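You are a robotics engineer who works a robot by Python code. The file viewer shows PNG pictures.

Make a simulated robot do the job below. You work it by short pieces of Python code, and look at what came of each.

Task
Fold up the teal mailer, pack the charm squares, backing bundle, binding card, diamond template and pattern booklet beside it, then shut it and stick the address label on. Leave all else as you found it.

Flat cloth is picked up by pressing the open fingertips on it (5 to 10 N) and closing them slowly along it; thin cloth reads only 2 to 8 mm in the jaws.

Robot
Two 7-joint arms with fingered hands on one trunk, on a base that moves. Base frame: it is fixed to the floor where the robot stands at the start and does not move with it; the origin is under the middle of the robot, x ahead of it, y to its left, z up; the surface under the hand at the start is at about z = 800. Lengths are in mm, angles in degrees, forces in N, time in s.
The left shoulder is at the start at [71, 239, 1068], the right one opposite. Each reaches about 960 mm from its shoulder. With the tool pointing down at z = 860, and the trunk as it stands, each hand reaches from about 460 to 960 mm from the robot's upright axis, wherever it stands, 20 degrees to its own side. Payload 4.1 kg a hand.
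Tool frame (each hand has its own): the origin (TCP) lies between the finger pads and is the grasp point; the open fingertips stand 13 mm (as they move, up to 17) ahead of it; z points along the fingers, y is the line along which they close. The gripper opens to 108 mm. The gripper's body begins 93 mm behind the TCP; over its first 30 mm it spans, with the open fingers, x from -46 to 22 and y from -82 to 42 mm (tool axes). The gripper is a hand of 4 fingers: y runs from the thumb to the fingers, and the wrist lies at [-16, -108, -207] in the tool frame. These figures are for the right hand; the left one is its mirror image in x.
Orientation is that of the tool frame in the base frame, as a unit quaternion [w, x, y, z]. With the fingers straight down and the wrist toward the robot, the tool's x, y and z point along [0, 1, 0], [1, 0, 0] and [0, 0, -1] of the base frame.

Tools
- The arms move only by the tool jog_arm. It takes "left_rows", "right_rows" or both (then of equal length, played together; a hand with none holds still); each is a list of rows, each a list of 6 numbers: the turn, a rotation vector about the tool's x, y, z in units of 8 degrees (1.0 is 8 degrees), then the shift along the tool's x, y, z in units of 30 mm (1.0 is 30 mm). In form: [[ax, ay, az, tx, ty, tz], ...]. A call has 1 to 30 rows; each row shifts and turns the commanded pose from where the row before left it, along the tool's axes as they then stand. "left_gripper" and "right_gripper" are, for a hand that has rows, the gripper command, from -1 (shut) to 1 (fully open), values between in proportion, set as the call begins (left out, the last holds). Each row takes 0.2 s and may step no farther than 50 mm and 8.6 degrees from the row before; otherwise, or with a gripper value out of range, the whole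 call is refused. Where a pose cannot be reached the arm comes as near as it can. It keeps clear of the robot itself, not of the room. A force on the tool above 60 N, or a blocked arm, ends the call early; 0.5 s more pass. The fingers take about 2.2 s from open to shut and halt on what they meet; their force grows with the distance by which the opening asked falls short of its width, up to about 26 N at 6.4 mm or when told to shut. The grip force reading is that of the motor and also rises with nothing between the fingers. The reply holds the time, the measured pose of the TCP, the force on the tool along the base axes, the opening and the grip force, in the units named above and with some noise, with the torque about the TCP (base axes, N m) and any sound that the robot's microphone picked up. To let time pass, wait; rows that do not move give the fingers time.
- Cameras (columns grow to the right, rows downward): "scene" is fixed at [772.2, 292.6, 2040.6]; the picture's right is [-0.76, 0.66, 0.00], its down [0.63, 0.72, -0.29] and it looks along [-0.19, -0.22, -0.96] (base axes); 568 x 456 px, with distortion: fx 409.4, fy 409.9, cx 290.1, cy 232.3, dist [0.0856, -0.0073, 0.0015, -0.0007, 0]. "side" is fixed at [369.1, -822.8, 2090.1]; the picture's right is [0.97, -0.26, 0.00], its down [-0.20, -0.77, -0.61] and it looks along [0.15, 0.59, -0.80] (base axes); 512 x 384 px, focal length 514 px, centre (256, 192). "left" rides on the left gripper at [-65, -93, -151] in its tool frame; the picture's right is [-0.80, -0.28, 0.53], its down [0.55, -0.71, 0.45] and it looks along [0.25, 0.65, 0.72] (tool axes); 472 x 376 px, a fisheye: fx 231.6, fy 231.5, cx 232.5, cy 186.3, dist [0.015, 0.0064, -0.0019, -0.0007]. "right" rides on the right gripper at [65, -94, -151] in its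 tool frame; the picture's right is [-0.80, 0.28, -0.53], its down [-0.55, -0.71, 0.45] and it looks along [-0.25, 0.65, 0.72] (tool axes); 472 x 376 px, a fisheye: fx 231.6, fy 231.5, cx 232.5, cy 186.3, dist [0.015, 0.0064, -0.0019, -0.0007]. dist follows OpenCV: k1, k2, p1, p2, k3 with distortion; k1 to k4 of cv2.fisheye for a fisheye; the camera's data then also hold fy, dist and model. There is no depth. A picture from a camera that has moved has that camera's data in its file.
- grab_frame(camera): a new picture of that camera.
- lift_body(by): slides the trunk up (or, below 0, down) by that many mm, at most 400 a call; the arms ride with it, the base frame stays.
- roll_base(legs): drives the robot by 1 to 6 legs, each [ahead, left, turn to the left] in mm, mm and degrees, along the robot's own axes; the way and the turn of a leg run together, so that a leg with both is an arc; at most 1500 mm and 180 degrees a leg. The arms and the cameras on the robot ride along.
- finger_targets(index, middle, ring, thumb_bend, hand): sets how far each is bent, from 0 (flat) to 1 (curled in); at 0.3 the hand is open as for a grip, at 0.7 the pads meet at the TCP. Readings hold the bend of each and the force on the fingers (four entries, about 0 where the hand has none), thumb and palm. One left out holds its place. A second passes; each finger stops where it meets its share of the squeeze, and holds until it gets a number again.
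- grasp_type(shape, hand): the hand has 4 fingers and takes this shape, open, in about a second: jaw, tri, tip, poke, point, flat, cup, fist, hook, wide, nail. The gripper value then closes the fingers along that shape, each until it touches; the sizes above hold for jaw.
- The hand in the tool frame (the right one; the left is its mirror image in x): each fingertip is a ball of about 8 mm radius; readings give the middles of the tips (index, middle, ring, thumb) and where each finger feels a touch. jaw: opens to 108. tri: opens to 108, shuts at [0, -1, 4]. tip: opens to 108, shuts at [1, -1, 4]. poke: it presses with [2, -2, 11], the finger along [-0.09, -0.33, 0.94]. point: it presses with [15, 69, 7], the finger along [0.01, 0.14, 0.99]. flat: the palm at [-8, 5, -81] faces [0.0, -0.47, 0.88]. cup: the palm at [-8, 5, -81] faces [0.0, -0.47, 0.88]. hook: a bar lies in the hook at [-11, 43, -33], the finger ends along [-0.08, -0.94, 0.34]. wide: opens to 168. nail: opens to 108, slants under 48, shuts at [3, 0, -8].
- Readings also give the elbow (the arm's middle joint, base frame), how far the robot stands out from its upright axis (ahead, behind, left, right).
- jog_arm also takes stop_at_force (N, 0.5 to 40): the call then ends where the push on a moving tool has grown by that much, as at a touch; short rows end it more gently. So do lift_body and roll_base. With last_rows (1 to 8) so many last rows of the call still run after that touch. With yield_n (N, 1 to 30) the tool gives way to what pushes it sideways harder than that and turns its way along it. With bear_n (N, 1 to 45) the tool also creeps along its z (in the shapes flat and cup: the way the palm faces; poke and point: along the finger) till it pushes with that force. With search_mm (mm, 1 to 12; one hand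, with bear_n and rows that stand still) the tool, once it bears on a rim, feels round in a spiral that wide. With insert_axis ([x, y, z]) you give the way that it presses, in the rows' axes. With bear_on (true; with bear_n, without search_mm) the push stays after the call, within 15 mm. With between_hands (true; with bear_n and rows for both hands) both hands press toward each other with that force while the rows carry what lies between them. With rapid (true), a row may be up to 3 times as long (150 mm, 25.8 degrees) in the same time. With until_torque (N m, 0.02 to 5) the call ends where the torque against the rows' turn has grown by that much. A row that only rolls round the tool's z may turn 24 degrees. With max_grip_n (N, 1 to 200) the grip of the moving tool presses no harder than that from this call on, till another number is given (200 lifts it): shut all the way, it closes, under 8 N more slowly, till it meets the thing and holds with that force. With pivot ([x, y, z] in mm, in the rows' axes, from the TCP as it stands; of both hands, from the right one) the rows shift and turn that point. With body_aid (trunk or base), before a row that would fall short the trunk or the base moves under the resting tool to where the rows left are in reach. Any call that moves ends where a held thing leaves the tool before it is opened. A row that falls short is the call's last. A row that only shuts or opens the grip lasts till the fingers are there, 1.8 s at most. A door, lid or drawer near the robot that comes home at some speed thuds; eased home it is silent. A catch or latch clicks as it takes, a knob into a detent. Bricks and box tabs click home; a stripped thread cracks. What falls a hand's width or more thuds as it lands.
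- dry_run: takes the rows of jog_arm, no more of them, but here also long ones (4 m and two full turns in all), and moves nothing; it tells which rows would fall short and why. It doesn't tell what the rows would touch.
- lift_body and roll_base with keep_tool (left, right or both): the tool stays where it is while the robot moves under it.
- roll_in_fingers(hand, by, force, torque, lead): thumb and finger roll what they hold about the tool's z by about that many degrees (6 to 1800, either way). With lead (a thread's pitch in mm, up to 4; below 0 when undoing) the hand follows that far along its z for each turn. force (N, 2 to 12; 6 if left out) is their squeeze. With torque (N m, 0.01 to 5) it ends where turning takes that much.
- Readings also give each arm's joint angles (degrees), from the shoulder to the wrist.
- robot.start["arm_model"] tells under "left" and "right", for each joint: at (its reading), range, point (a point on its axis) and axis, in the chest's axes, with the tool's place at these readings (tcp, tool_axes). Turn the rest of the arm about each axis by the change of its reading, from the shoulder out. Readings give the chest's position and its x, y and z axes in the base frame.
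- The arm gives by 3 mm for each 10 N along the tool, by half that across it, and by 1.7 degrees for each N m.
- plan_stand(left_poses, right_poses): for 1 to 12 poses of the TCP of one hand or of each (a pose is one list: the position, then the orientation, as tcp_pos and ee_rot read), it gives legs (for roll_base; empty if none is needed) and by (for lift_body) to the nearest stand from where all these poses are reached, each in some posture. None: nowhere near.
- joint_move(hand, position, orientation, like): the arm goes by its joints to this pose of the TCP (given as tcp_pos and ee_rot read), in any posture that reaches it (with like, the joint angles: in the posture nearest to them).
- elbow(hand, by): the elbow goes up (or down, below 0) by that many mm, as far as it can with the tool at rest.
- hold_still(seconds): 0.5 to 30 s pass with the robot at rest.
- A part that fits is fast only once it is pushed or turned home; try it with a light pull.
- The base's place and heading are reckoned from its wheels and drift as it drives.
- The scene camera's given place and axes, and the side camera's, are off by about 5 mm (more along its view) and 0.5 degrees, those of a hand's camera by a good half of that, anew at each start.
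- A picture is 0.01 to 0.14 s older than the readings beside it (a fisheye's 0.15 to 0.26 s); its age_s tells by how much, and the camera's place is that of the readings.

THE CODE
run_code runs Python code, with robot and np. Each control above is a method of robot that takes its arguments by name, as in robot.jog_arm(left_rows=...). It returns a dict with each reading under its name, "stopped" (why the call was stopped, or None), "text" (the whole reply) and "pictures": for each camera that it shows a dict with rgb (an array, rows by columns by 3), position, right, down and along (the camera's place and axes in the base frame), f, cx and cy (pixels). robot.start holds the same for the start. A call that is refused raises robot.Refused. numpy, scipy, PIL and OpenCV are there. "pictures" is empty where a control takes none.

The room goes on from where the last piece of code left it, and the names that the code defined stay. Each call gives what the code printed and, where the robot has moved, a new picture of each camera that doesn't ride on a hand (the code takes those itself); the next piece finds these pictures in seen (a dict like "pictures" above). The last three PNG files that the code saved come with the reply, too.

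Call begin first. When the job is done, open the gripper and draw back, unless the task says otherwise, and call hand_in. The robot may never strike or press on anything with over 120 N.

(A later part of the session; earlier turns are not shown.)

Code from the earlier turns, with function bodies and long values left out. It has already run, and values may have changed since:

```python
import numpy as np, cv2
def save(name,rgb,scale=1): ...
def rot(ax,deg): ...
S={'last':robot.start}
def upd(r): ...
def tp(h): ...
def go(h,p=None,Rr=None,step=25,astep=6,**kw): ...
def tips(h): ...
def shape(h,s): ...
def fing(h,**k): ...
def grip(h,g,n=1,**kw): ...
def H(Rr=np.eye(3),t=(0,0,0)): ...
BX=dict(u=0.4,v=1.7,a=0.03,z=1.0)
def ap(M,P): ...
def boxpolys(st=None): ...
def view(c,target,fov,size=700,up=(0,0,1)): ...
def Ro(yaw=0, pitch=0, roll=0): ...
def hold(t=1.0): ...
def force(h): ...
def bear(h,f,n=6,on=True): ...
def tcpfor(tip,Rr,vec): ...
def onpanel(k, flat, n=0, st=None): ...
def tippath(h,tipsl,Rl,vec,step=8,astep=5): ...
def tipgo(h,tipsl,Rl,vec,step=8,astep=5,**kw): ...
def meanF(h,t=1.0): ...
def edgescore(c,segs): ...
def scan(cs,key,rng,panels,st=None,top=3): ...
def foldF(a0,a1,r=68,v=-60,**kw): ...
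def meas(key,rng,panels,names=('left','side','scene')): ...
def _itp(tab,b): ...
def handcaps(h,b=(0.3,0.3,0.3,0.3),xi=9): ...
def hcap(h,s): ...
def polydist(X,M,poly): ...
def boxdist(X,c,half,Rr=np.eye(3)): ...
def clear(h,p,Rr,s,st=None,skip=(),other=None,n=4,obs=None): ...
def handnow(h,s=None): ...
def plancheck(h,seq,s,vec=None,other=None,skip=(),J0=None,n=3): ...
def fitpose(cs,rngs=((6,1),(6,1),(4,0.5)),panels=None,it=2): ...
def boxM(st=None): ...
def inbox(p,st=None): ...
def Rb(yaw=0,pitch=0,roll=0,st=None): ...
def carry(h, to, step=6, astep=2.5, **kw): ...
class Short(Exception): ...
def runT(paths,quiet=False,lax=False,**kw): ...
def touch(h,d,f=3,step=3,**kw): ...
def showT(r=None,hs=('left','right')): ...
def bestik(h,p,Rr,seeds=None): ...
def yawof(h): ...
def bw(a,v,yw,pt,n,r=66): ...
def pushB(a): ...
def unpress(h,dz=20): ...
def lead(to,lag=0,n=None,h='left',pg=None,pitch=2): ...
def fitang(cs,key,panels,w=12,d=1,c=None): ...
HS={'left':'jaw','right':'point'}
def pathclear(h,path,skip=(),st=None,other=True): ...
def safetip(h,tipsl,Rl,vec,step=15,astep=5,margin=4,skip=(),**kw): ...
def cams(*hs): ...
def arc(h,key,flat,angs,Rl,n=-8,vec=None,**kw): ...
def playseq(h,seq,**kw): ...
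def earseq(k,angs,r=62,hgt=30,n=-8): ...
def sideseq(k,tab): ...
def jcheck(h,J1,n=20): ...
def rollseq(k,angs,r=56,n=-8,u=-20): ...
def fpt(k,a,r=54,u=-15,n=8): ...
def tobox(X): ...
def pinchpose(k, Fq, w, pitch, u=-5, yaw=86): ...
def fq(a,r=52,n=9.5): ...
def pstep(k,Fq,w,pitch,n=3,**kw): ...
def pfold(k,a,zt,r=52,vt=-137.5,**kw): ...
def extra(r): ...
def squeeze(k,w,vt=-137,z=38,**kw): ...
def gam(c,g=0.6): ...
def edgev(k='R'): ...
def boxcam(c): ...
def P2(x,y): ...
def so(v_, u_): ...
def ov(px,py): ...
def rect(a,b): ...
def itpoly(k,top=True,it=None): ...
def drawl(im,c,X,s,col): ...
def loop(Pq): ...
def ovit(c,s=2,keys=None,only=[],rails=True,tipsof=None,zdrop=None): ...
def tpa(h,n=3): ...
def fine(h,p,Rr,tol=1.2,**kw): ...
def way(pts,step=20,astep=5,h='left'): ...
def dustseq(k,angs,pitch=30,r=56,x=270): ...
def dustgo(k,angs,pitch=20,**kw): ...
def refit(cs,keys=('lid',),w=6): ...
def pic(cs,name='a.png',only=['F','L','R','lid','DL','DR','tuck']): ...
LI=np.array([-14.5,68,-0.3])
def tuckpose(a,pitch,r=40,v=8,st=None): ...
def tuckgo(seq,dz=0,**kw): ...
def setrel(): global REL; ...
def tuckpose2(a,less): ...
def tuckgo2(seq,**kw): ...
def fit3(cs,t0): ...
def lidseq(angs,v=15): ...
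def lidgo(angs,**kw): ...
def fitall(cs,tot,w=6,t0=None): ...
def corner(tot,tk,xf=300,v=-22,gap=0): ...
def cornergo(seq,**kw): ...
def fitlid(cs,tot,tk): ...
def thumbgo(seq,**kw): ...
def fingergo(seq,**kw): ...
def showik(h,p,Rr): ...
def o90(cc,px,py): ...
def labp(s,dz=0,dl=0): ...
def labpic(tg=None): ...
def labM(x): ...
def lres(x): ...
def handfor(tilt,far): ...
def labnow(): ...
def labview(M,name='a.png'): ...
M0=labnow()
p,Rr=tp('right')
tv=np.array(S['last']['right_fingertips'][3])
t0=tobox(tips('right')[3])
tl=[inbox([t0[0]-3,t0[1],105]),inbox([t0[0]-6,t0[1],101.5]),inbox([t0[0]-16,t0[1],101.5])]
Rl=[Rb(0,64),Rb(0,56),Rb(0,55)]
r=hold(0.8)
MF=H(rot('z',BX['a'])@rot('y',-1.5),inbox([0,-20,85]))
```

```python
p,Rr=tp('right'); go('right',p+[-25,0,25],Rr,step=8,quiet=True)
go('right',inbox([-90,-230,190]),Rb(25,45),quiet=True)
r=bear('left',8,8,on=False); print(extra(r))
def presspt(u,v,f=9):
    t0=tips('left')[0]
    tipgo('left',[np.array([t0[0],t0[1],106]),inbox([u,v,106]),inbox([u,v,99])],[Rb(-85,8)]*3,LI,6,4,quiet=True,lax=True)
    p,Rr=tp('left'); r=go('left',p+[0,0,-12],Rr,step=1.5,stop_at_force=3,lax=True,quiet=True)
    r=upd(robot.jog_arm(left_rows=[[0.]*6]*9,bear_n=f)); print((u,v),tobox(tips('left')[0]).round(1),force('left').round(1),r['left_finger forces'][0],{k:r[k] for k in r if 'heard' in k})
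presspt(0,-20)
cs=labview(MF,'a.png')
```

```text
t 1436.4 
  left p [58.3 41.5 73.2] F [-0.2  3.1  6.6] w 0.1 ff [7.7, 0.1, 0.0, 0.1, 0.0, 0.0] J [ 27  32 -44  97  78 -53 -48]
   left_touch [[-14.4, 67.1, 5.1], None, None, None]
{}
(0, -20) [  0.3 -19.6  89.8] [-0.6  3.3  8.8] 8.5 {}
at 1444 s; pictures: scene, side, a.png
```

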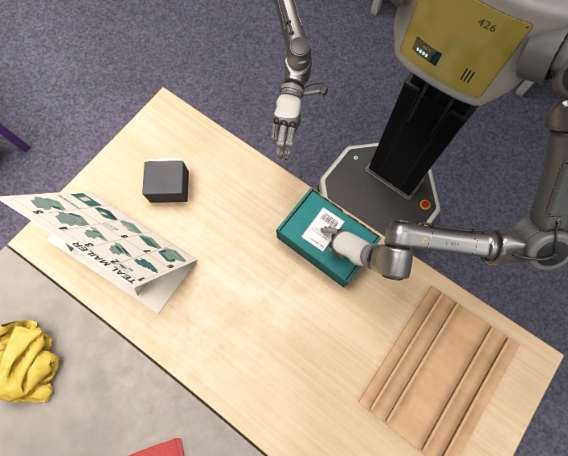

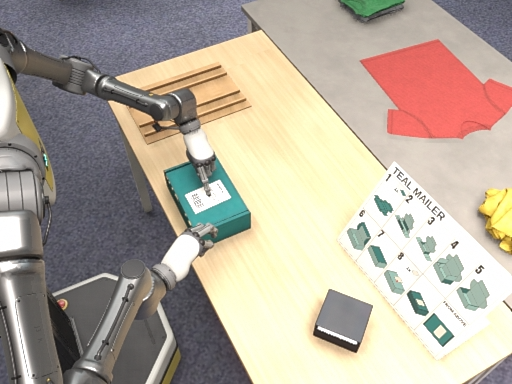

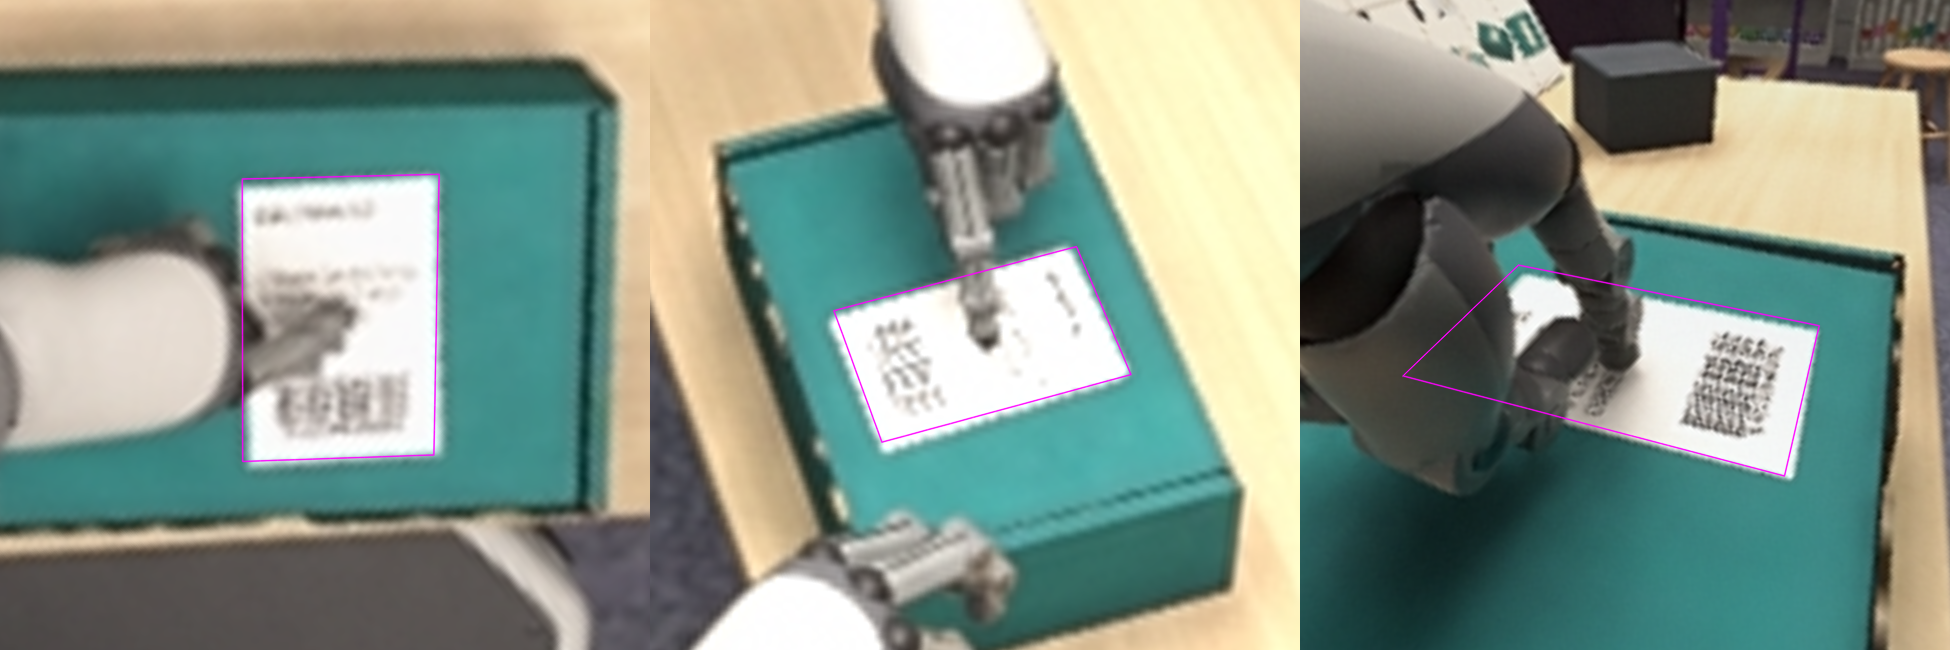

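```python
import inspect
showT()
print(tips('left'))
```

```text
t 1444.0 
  left p [11.  42.9 79.8] F [-0.6  3.3  8.8] w 0.2 ff [8.5, 0.1, 0.1, 0.1, 0.0, 0.0] J [ 25  34 -48 108  64 -56 -33]
  right p [ -90.2 -235.8  193. ] F [-0.  -0.2  0.1] w 19.6 ff [0.0, 0.0, 0.0, 0.0, 0.0, 0.0] J [-19  65 -31 141 127  27 -86]
   left_touch [[-15.5, 66.6, 5.2], None, None, None]
[[  1.03690137 -25.85045678  89.82425938]
 [ 20.87676193  59.15420942 139.40042963]
 [ 36.1812993   64.81772201 144.68775041]
 [  2.29308135  12.18391682 113.90575511]]
at 1444 s; pictures: none, as the robot has not moved
```

```python
for (u,v) in [(45,7),(0,7),(-45,7),(-45,-20),(-45,-47),(0,-47),(45,-47)]:
    presspt(u,v,8)
t0=tips('left')[0]
tipgo('left',[np.array([t0[0],t0[1],110]),np.array([t0[0]-10,t0[1]+20,150])],[Rb(-85,8)]*2,LI,6,4,quiet=True,lax=True)
showT()
cs=labview(MF,'a.png')
```

```text
(45, 7) [43.6  5.  91. ] [0.3 1.2 7. ] 6.8 {}
(0, 7) [-0.2  5.7 89.4] [-0.3  2.7  9.2] 8.8 {}
(-45, 7) [-45.8   5.2  87.2] [-0.3  2.5  8.1] 7.5 {}
(-45, -20) [-44.2 -21.4  87.9] [-0.7  3.5  7.6] 7.9 {}
(-45, -47) [-45.3 -47.7  87.4] [-0.5  2.7  7. ] 7.0 {}
(0, -47) [  0.7 -49.3  89. ] [0.2 1.1 8. ] 6.7 {}
(45, -47) [ 42.6 -47.8  90.1] [-1.   3.2  9.9] 9.6 {}
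t 1493.4 
  left p [ 41.5  33.4 138.9] F [-0.1  0.  -0.4] w 104.0 ff [0.0, 0.0, 0.1, 0.0, 0.0, 0.1] J [ 32  36 -48 110  66 -60 -27]
  right p [ -90.1 -237.1  192.3] F [0.4 0.  0.3] w 19.6 ff [0.0, 0.1, 0.0, 0.0, 0.0, 0.1] J [-19  65 -31 141 127  27 -86]
at 1493 s; pictures: scene, side, a.png
```

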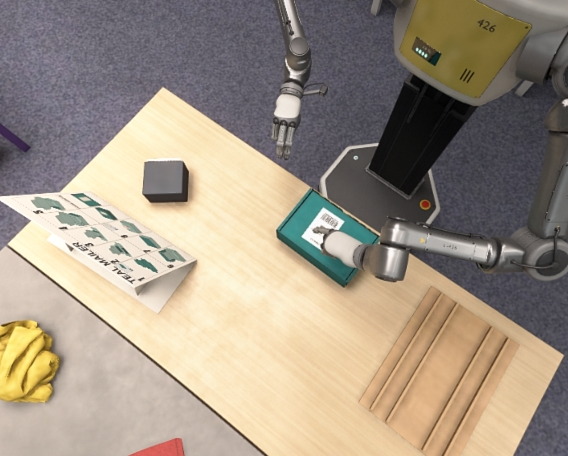

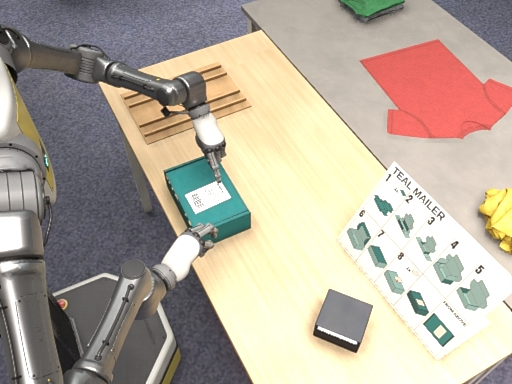

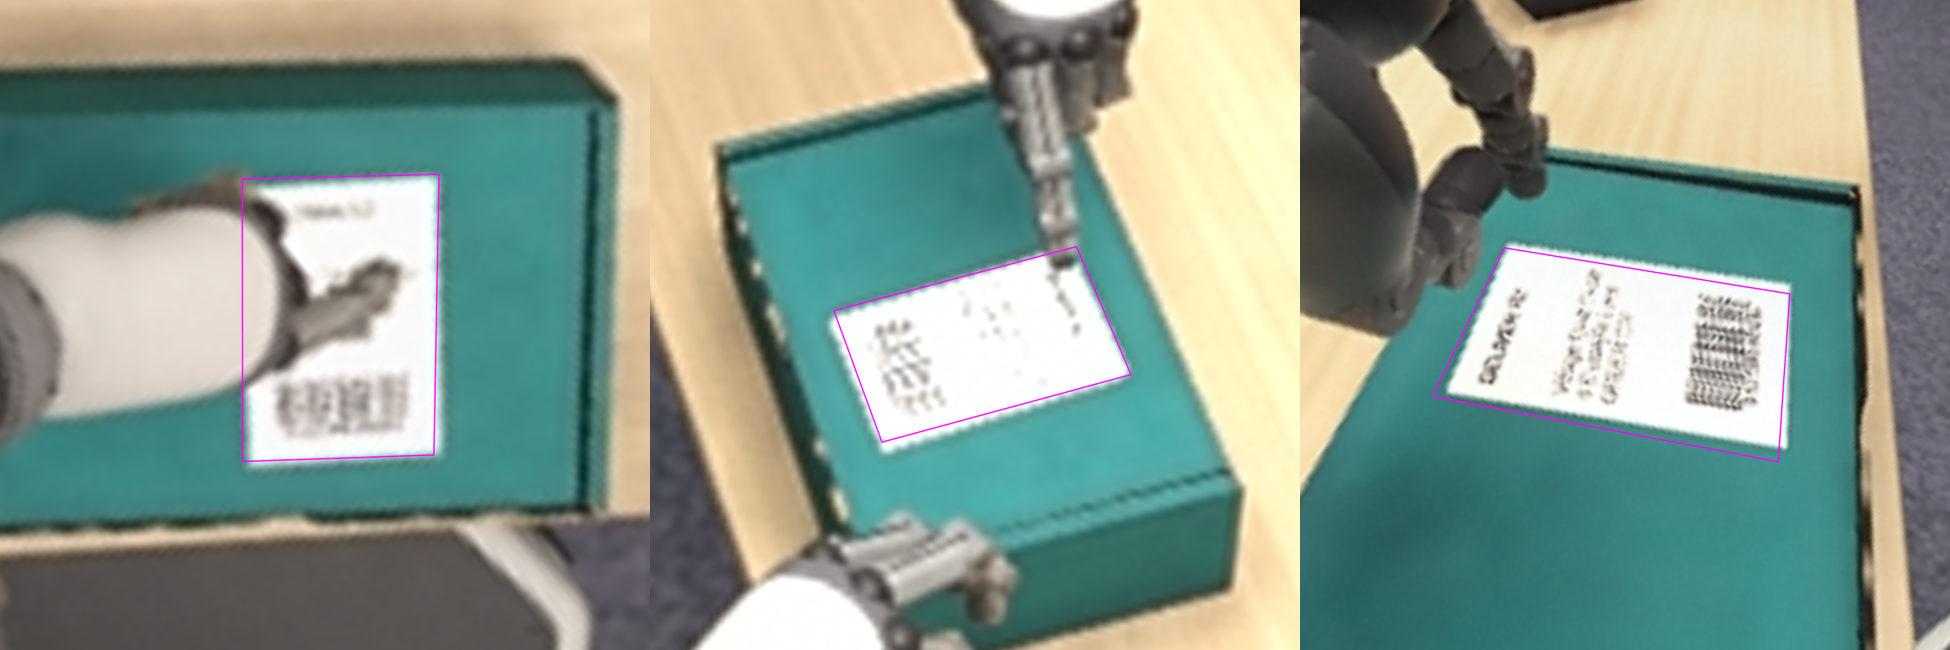

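```python
t0=tips('left')[0]
safetip('left',[np.array([t0[0],t0[1]+30,200]),inbox([20,230,230])],[Rb(-85,8),Rb(-70,15)],LI)
showT()
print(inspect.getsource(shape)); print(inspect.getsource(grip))
print(tips('right').round(0))
```

```text
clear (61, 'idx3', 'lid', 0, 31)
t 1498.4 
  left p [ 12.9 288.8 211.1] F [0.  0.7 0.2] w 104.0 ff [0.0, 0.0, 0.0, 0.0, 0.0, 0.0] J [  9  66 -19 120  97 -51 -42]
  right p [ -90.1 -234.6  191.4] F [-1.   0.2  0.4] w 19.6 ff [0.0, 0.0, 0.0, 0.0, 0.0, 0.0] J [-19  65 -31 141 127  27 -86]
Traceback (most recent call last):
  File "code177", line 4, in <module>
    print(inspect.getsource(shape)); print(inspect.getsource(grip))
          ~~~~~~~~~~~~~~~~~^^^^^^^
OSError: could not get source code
at 1498 s; pictures: scene, side
```

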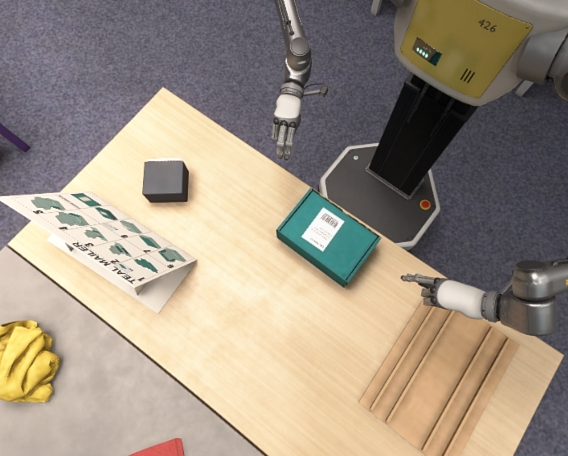

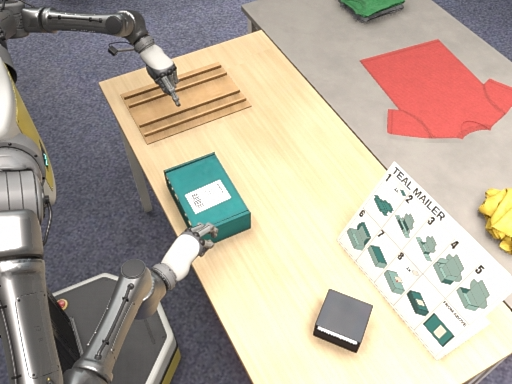

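```python
for h in ('left','right'):
    shape(h,'jaw'); grip(h,1)
hold(8)
showT()
print(tips('left').round(0)); print(tips('right').round(0))
cs=cams('left','right')
o=[view(cs[0],(0,-6,80),16,600,up=(1,0,0))['rgb'],view(cs[1],(0,-6,50),14,600)['rgb'],view(cs[2],(0,-6,50),45,600)['rgb'],view(cs[3],(0,-6,50),55,600)['rgb']]
save('a.png',np.vstack([np.hstack(o[:2]),np.hstack(o[2:])]))
st=robot.start['pictures']
save('b.png',np.hstack([st['scene']['rgb'],cs[0]['rgb']]))
save('c.png',np.hstack([st['side']['rgb'],cs[1]['rgb']]))
```

```text
t 1509.2 
  left p [ 12.9 288.9 211.1] F [-0.4 -0.1 -1. ] w 101.8 ff [0.0, 0.1, 0.0, 0.0, 0.1, 0.1] J [  9  66 -19 120  97 -51 -42]
  right p [ -90.3 -234.6  191.4] F [-0.  -0.7  1. ] w 107.9 ff [0.0, 0.0, 0.0, 0.0, 0.0, 0.1] J [-19  65 -31 141 127  27 -86]
[[ 25. 229. 223.]
 [ 43. 235. 223.]
 [ 60. 242. 227.]
 [ -1. 346. 195.]]
[[ -53. -208.  230.]
 [ -44. -225.  232.]
 [ -39. -242.  234.]
 [-125. -258.  147.]]
at 1509 s; pictures: scene, side, a.png, b.png, c.png
```

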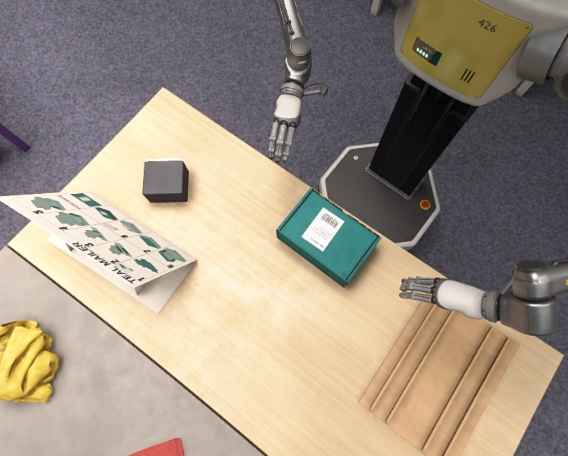

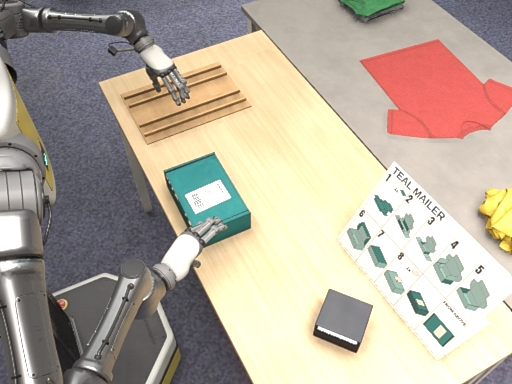

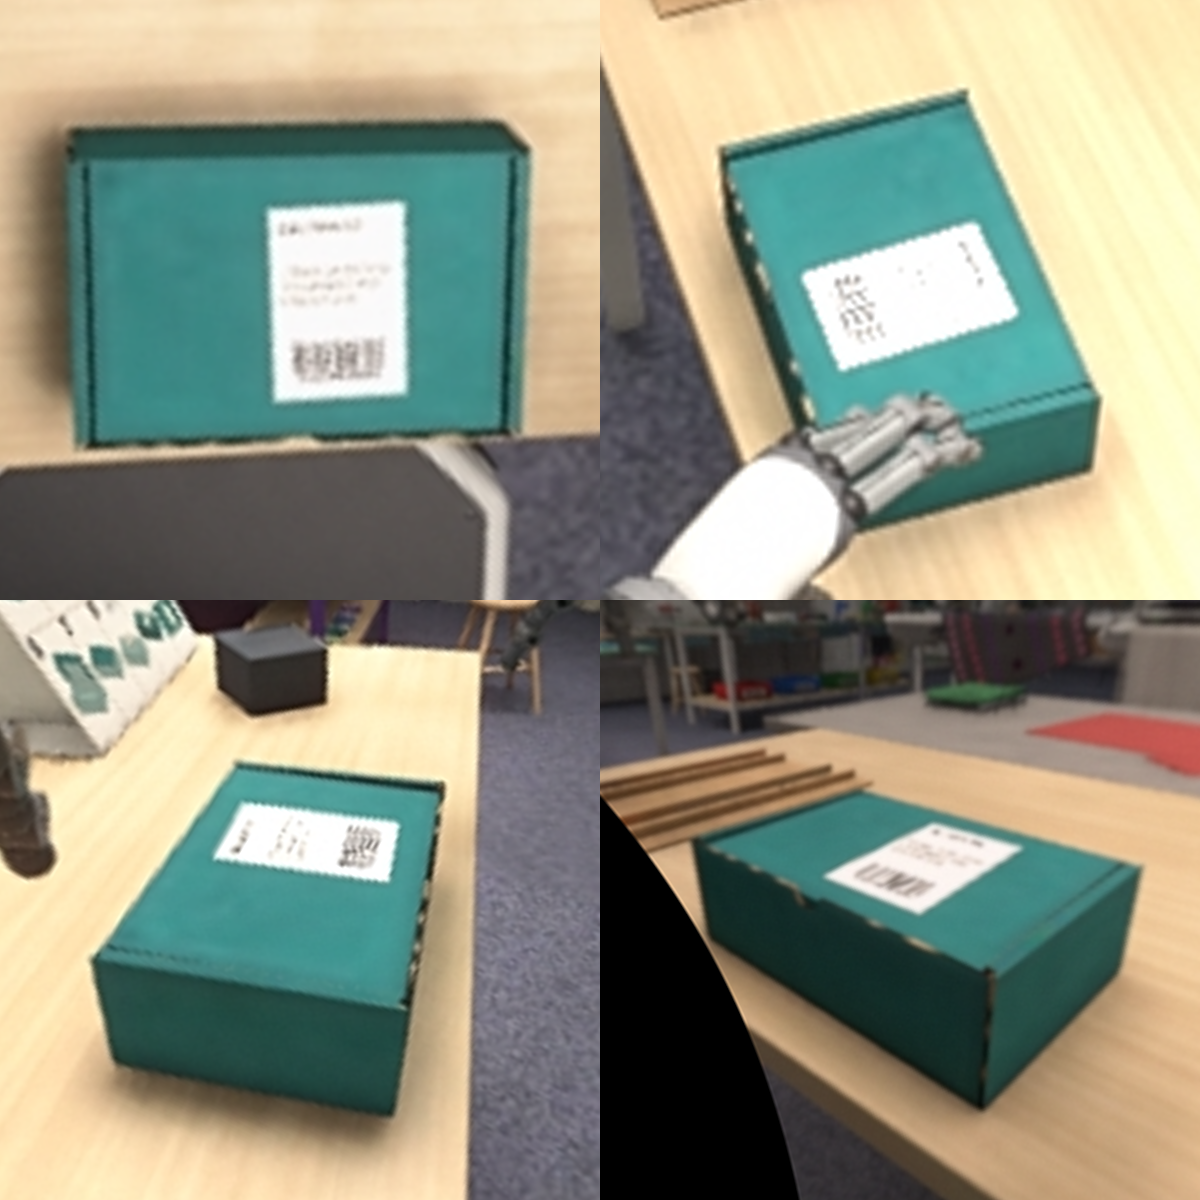

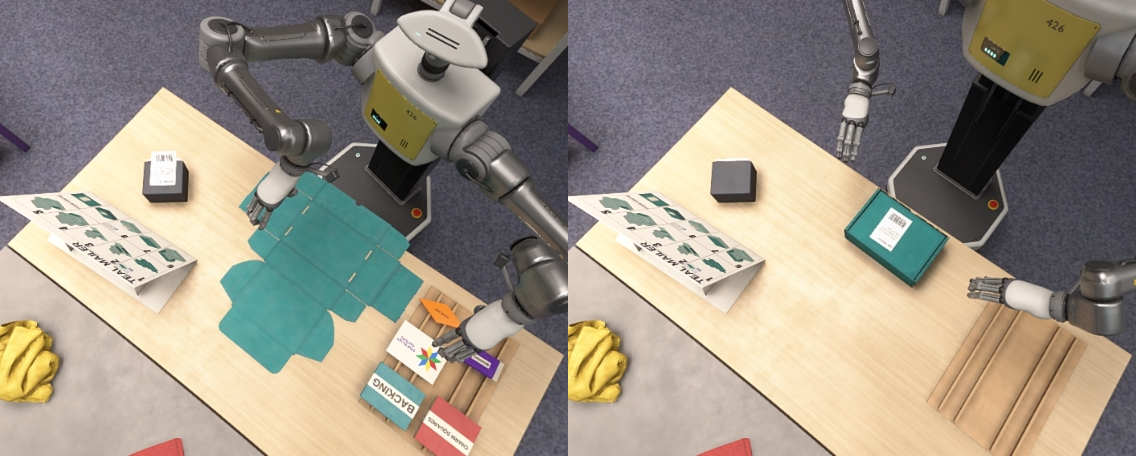

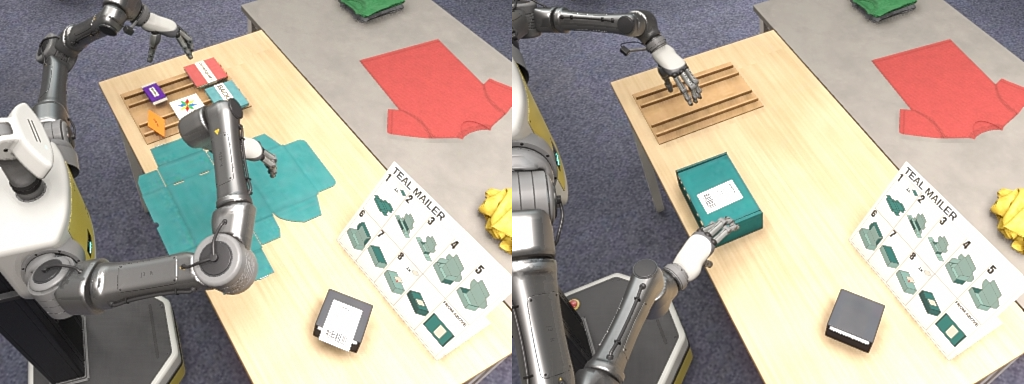

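```python
p,Rr=tp('right'); r=go('right',p+[0,-50,70],Rr,step=10,lax=True,quiet=True)
p,Rr=tp('left'); r=go('left',p+[0,20,60],Rr,step=10,lax=True,quiet=True)
hold(3); showT()
```

```text
t 1518.4 
  left p [ 12.9 309.  270.9] F [ 0.4 -0.9  0.6] w 101.8 ff [0.0, 0.0, 0.0, 0.0, 0.0, 0.1] J [  9  71 -13 122 104 -54 -41]
  right p [ -91.5 -284.8  261.6] F [-0.1 -0.5  0.1] w 107.9 ff [0.1, 0.0, 0.0, 0.1, 0.0, 0.1] J [-33  68  -3 144 150  15 -96]
at 1518 s; pictures: scene, side
```

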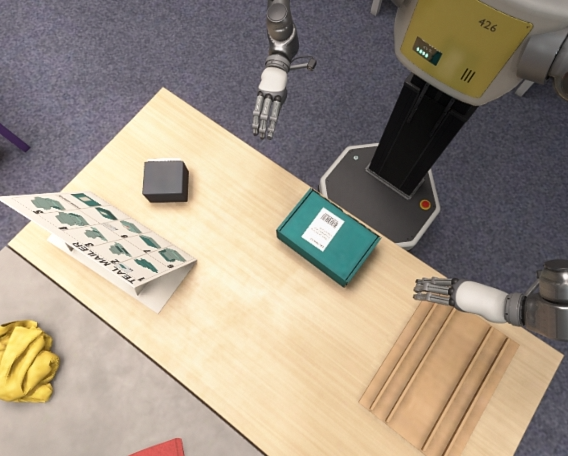

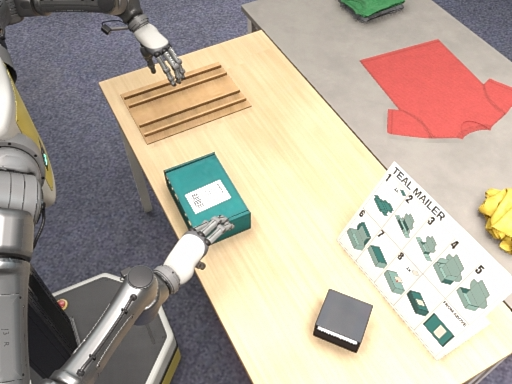

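Request:
hand_in()

```text
Handed in.
```

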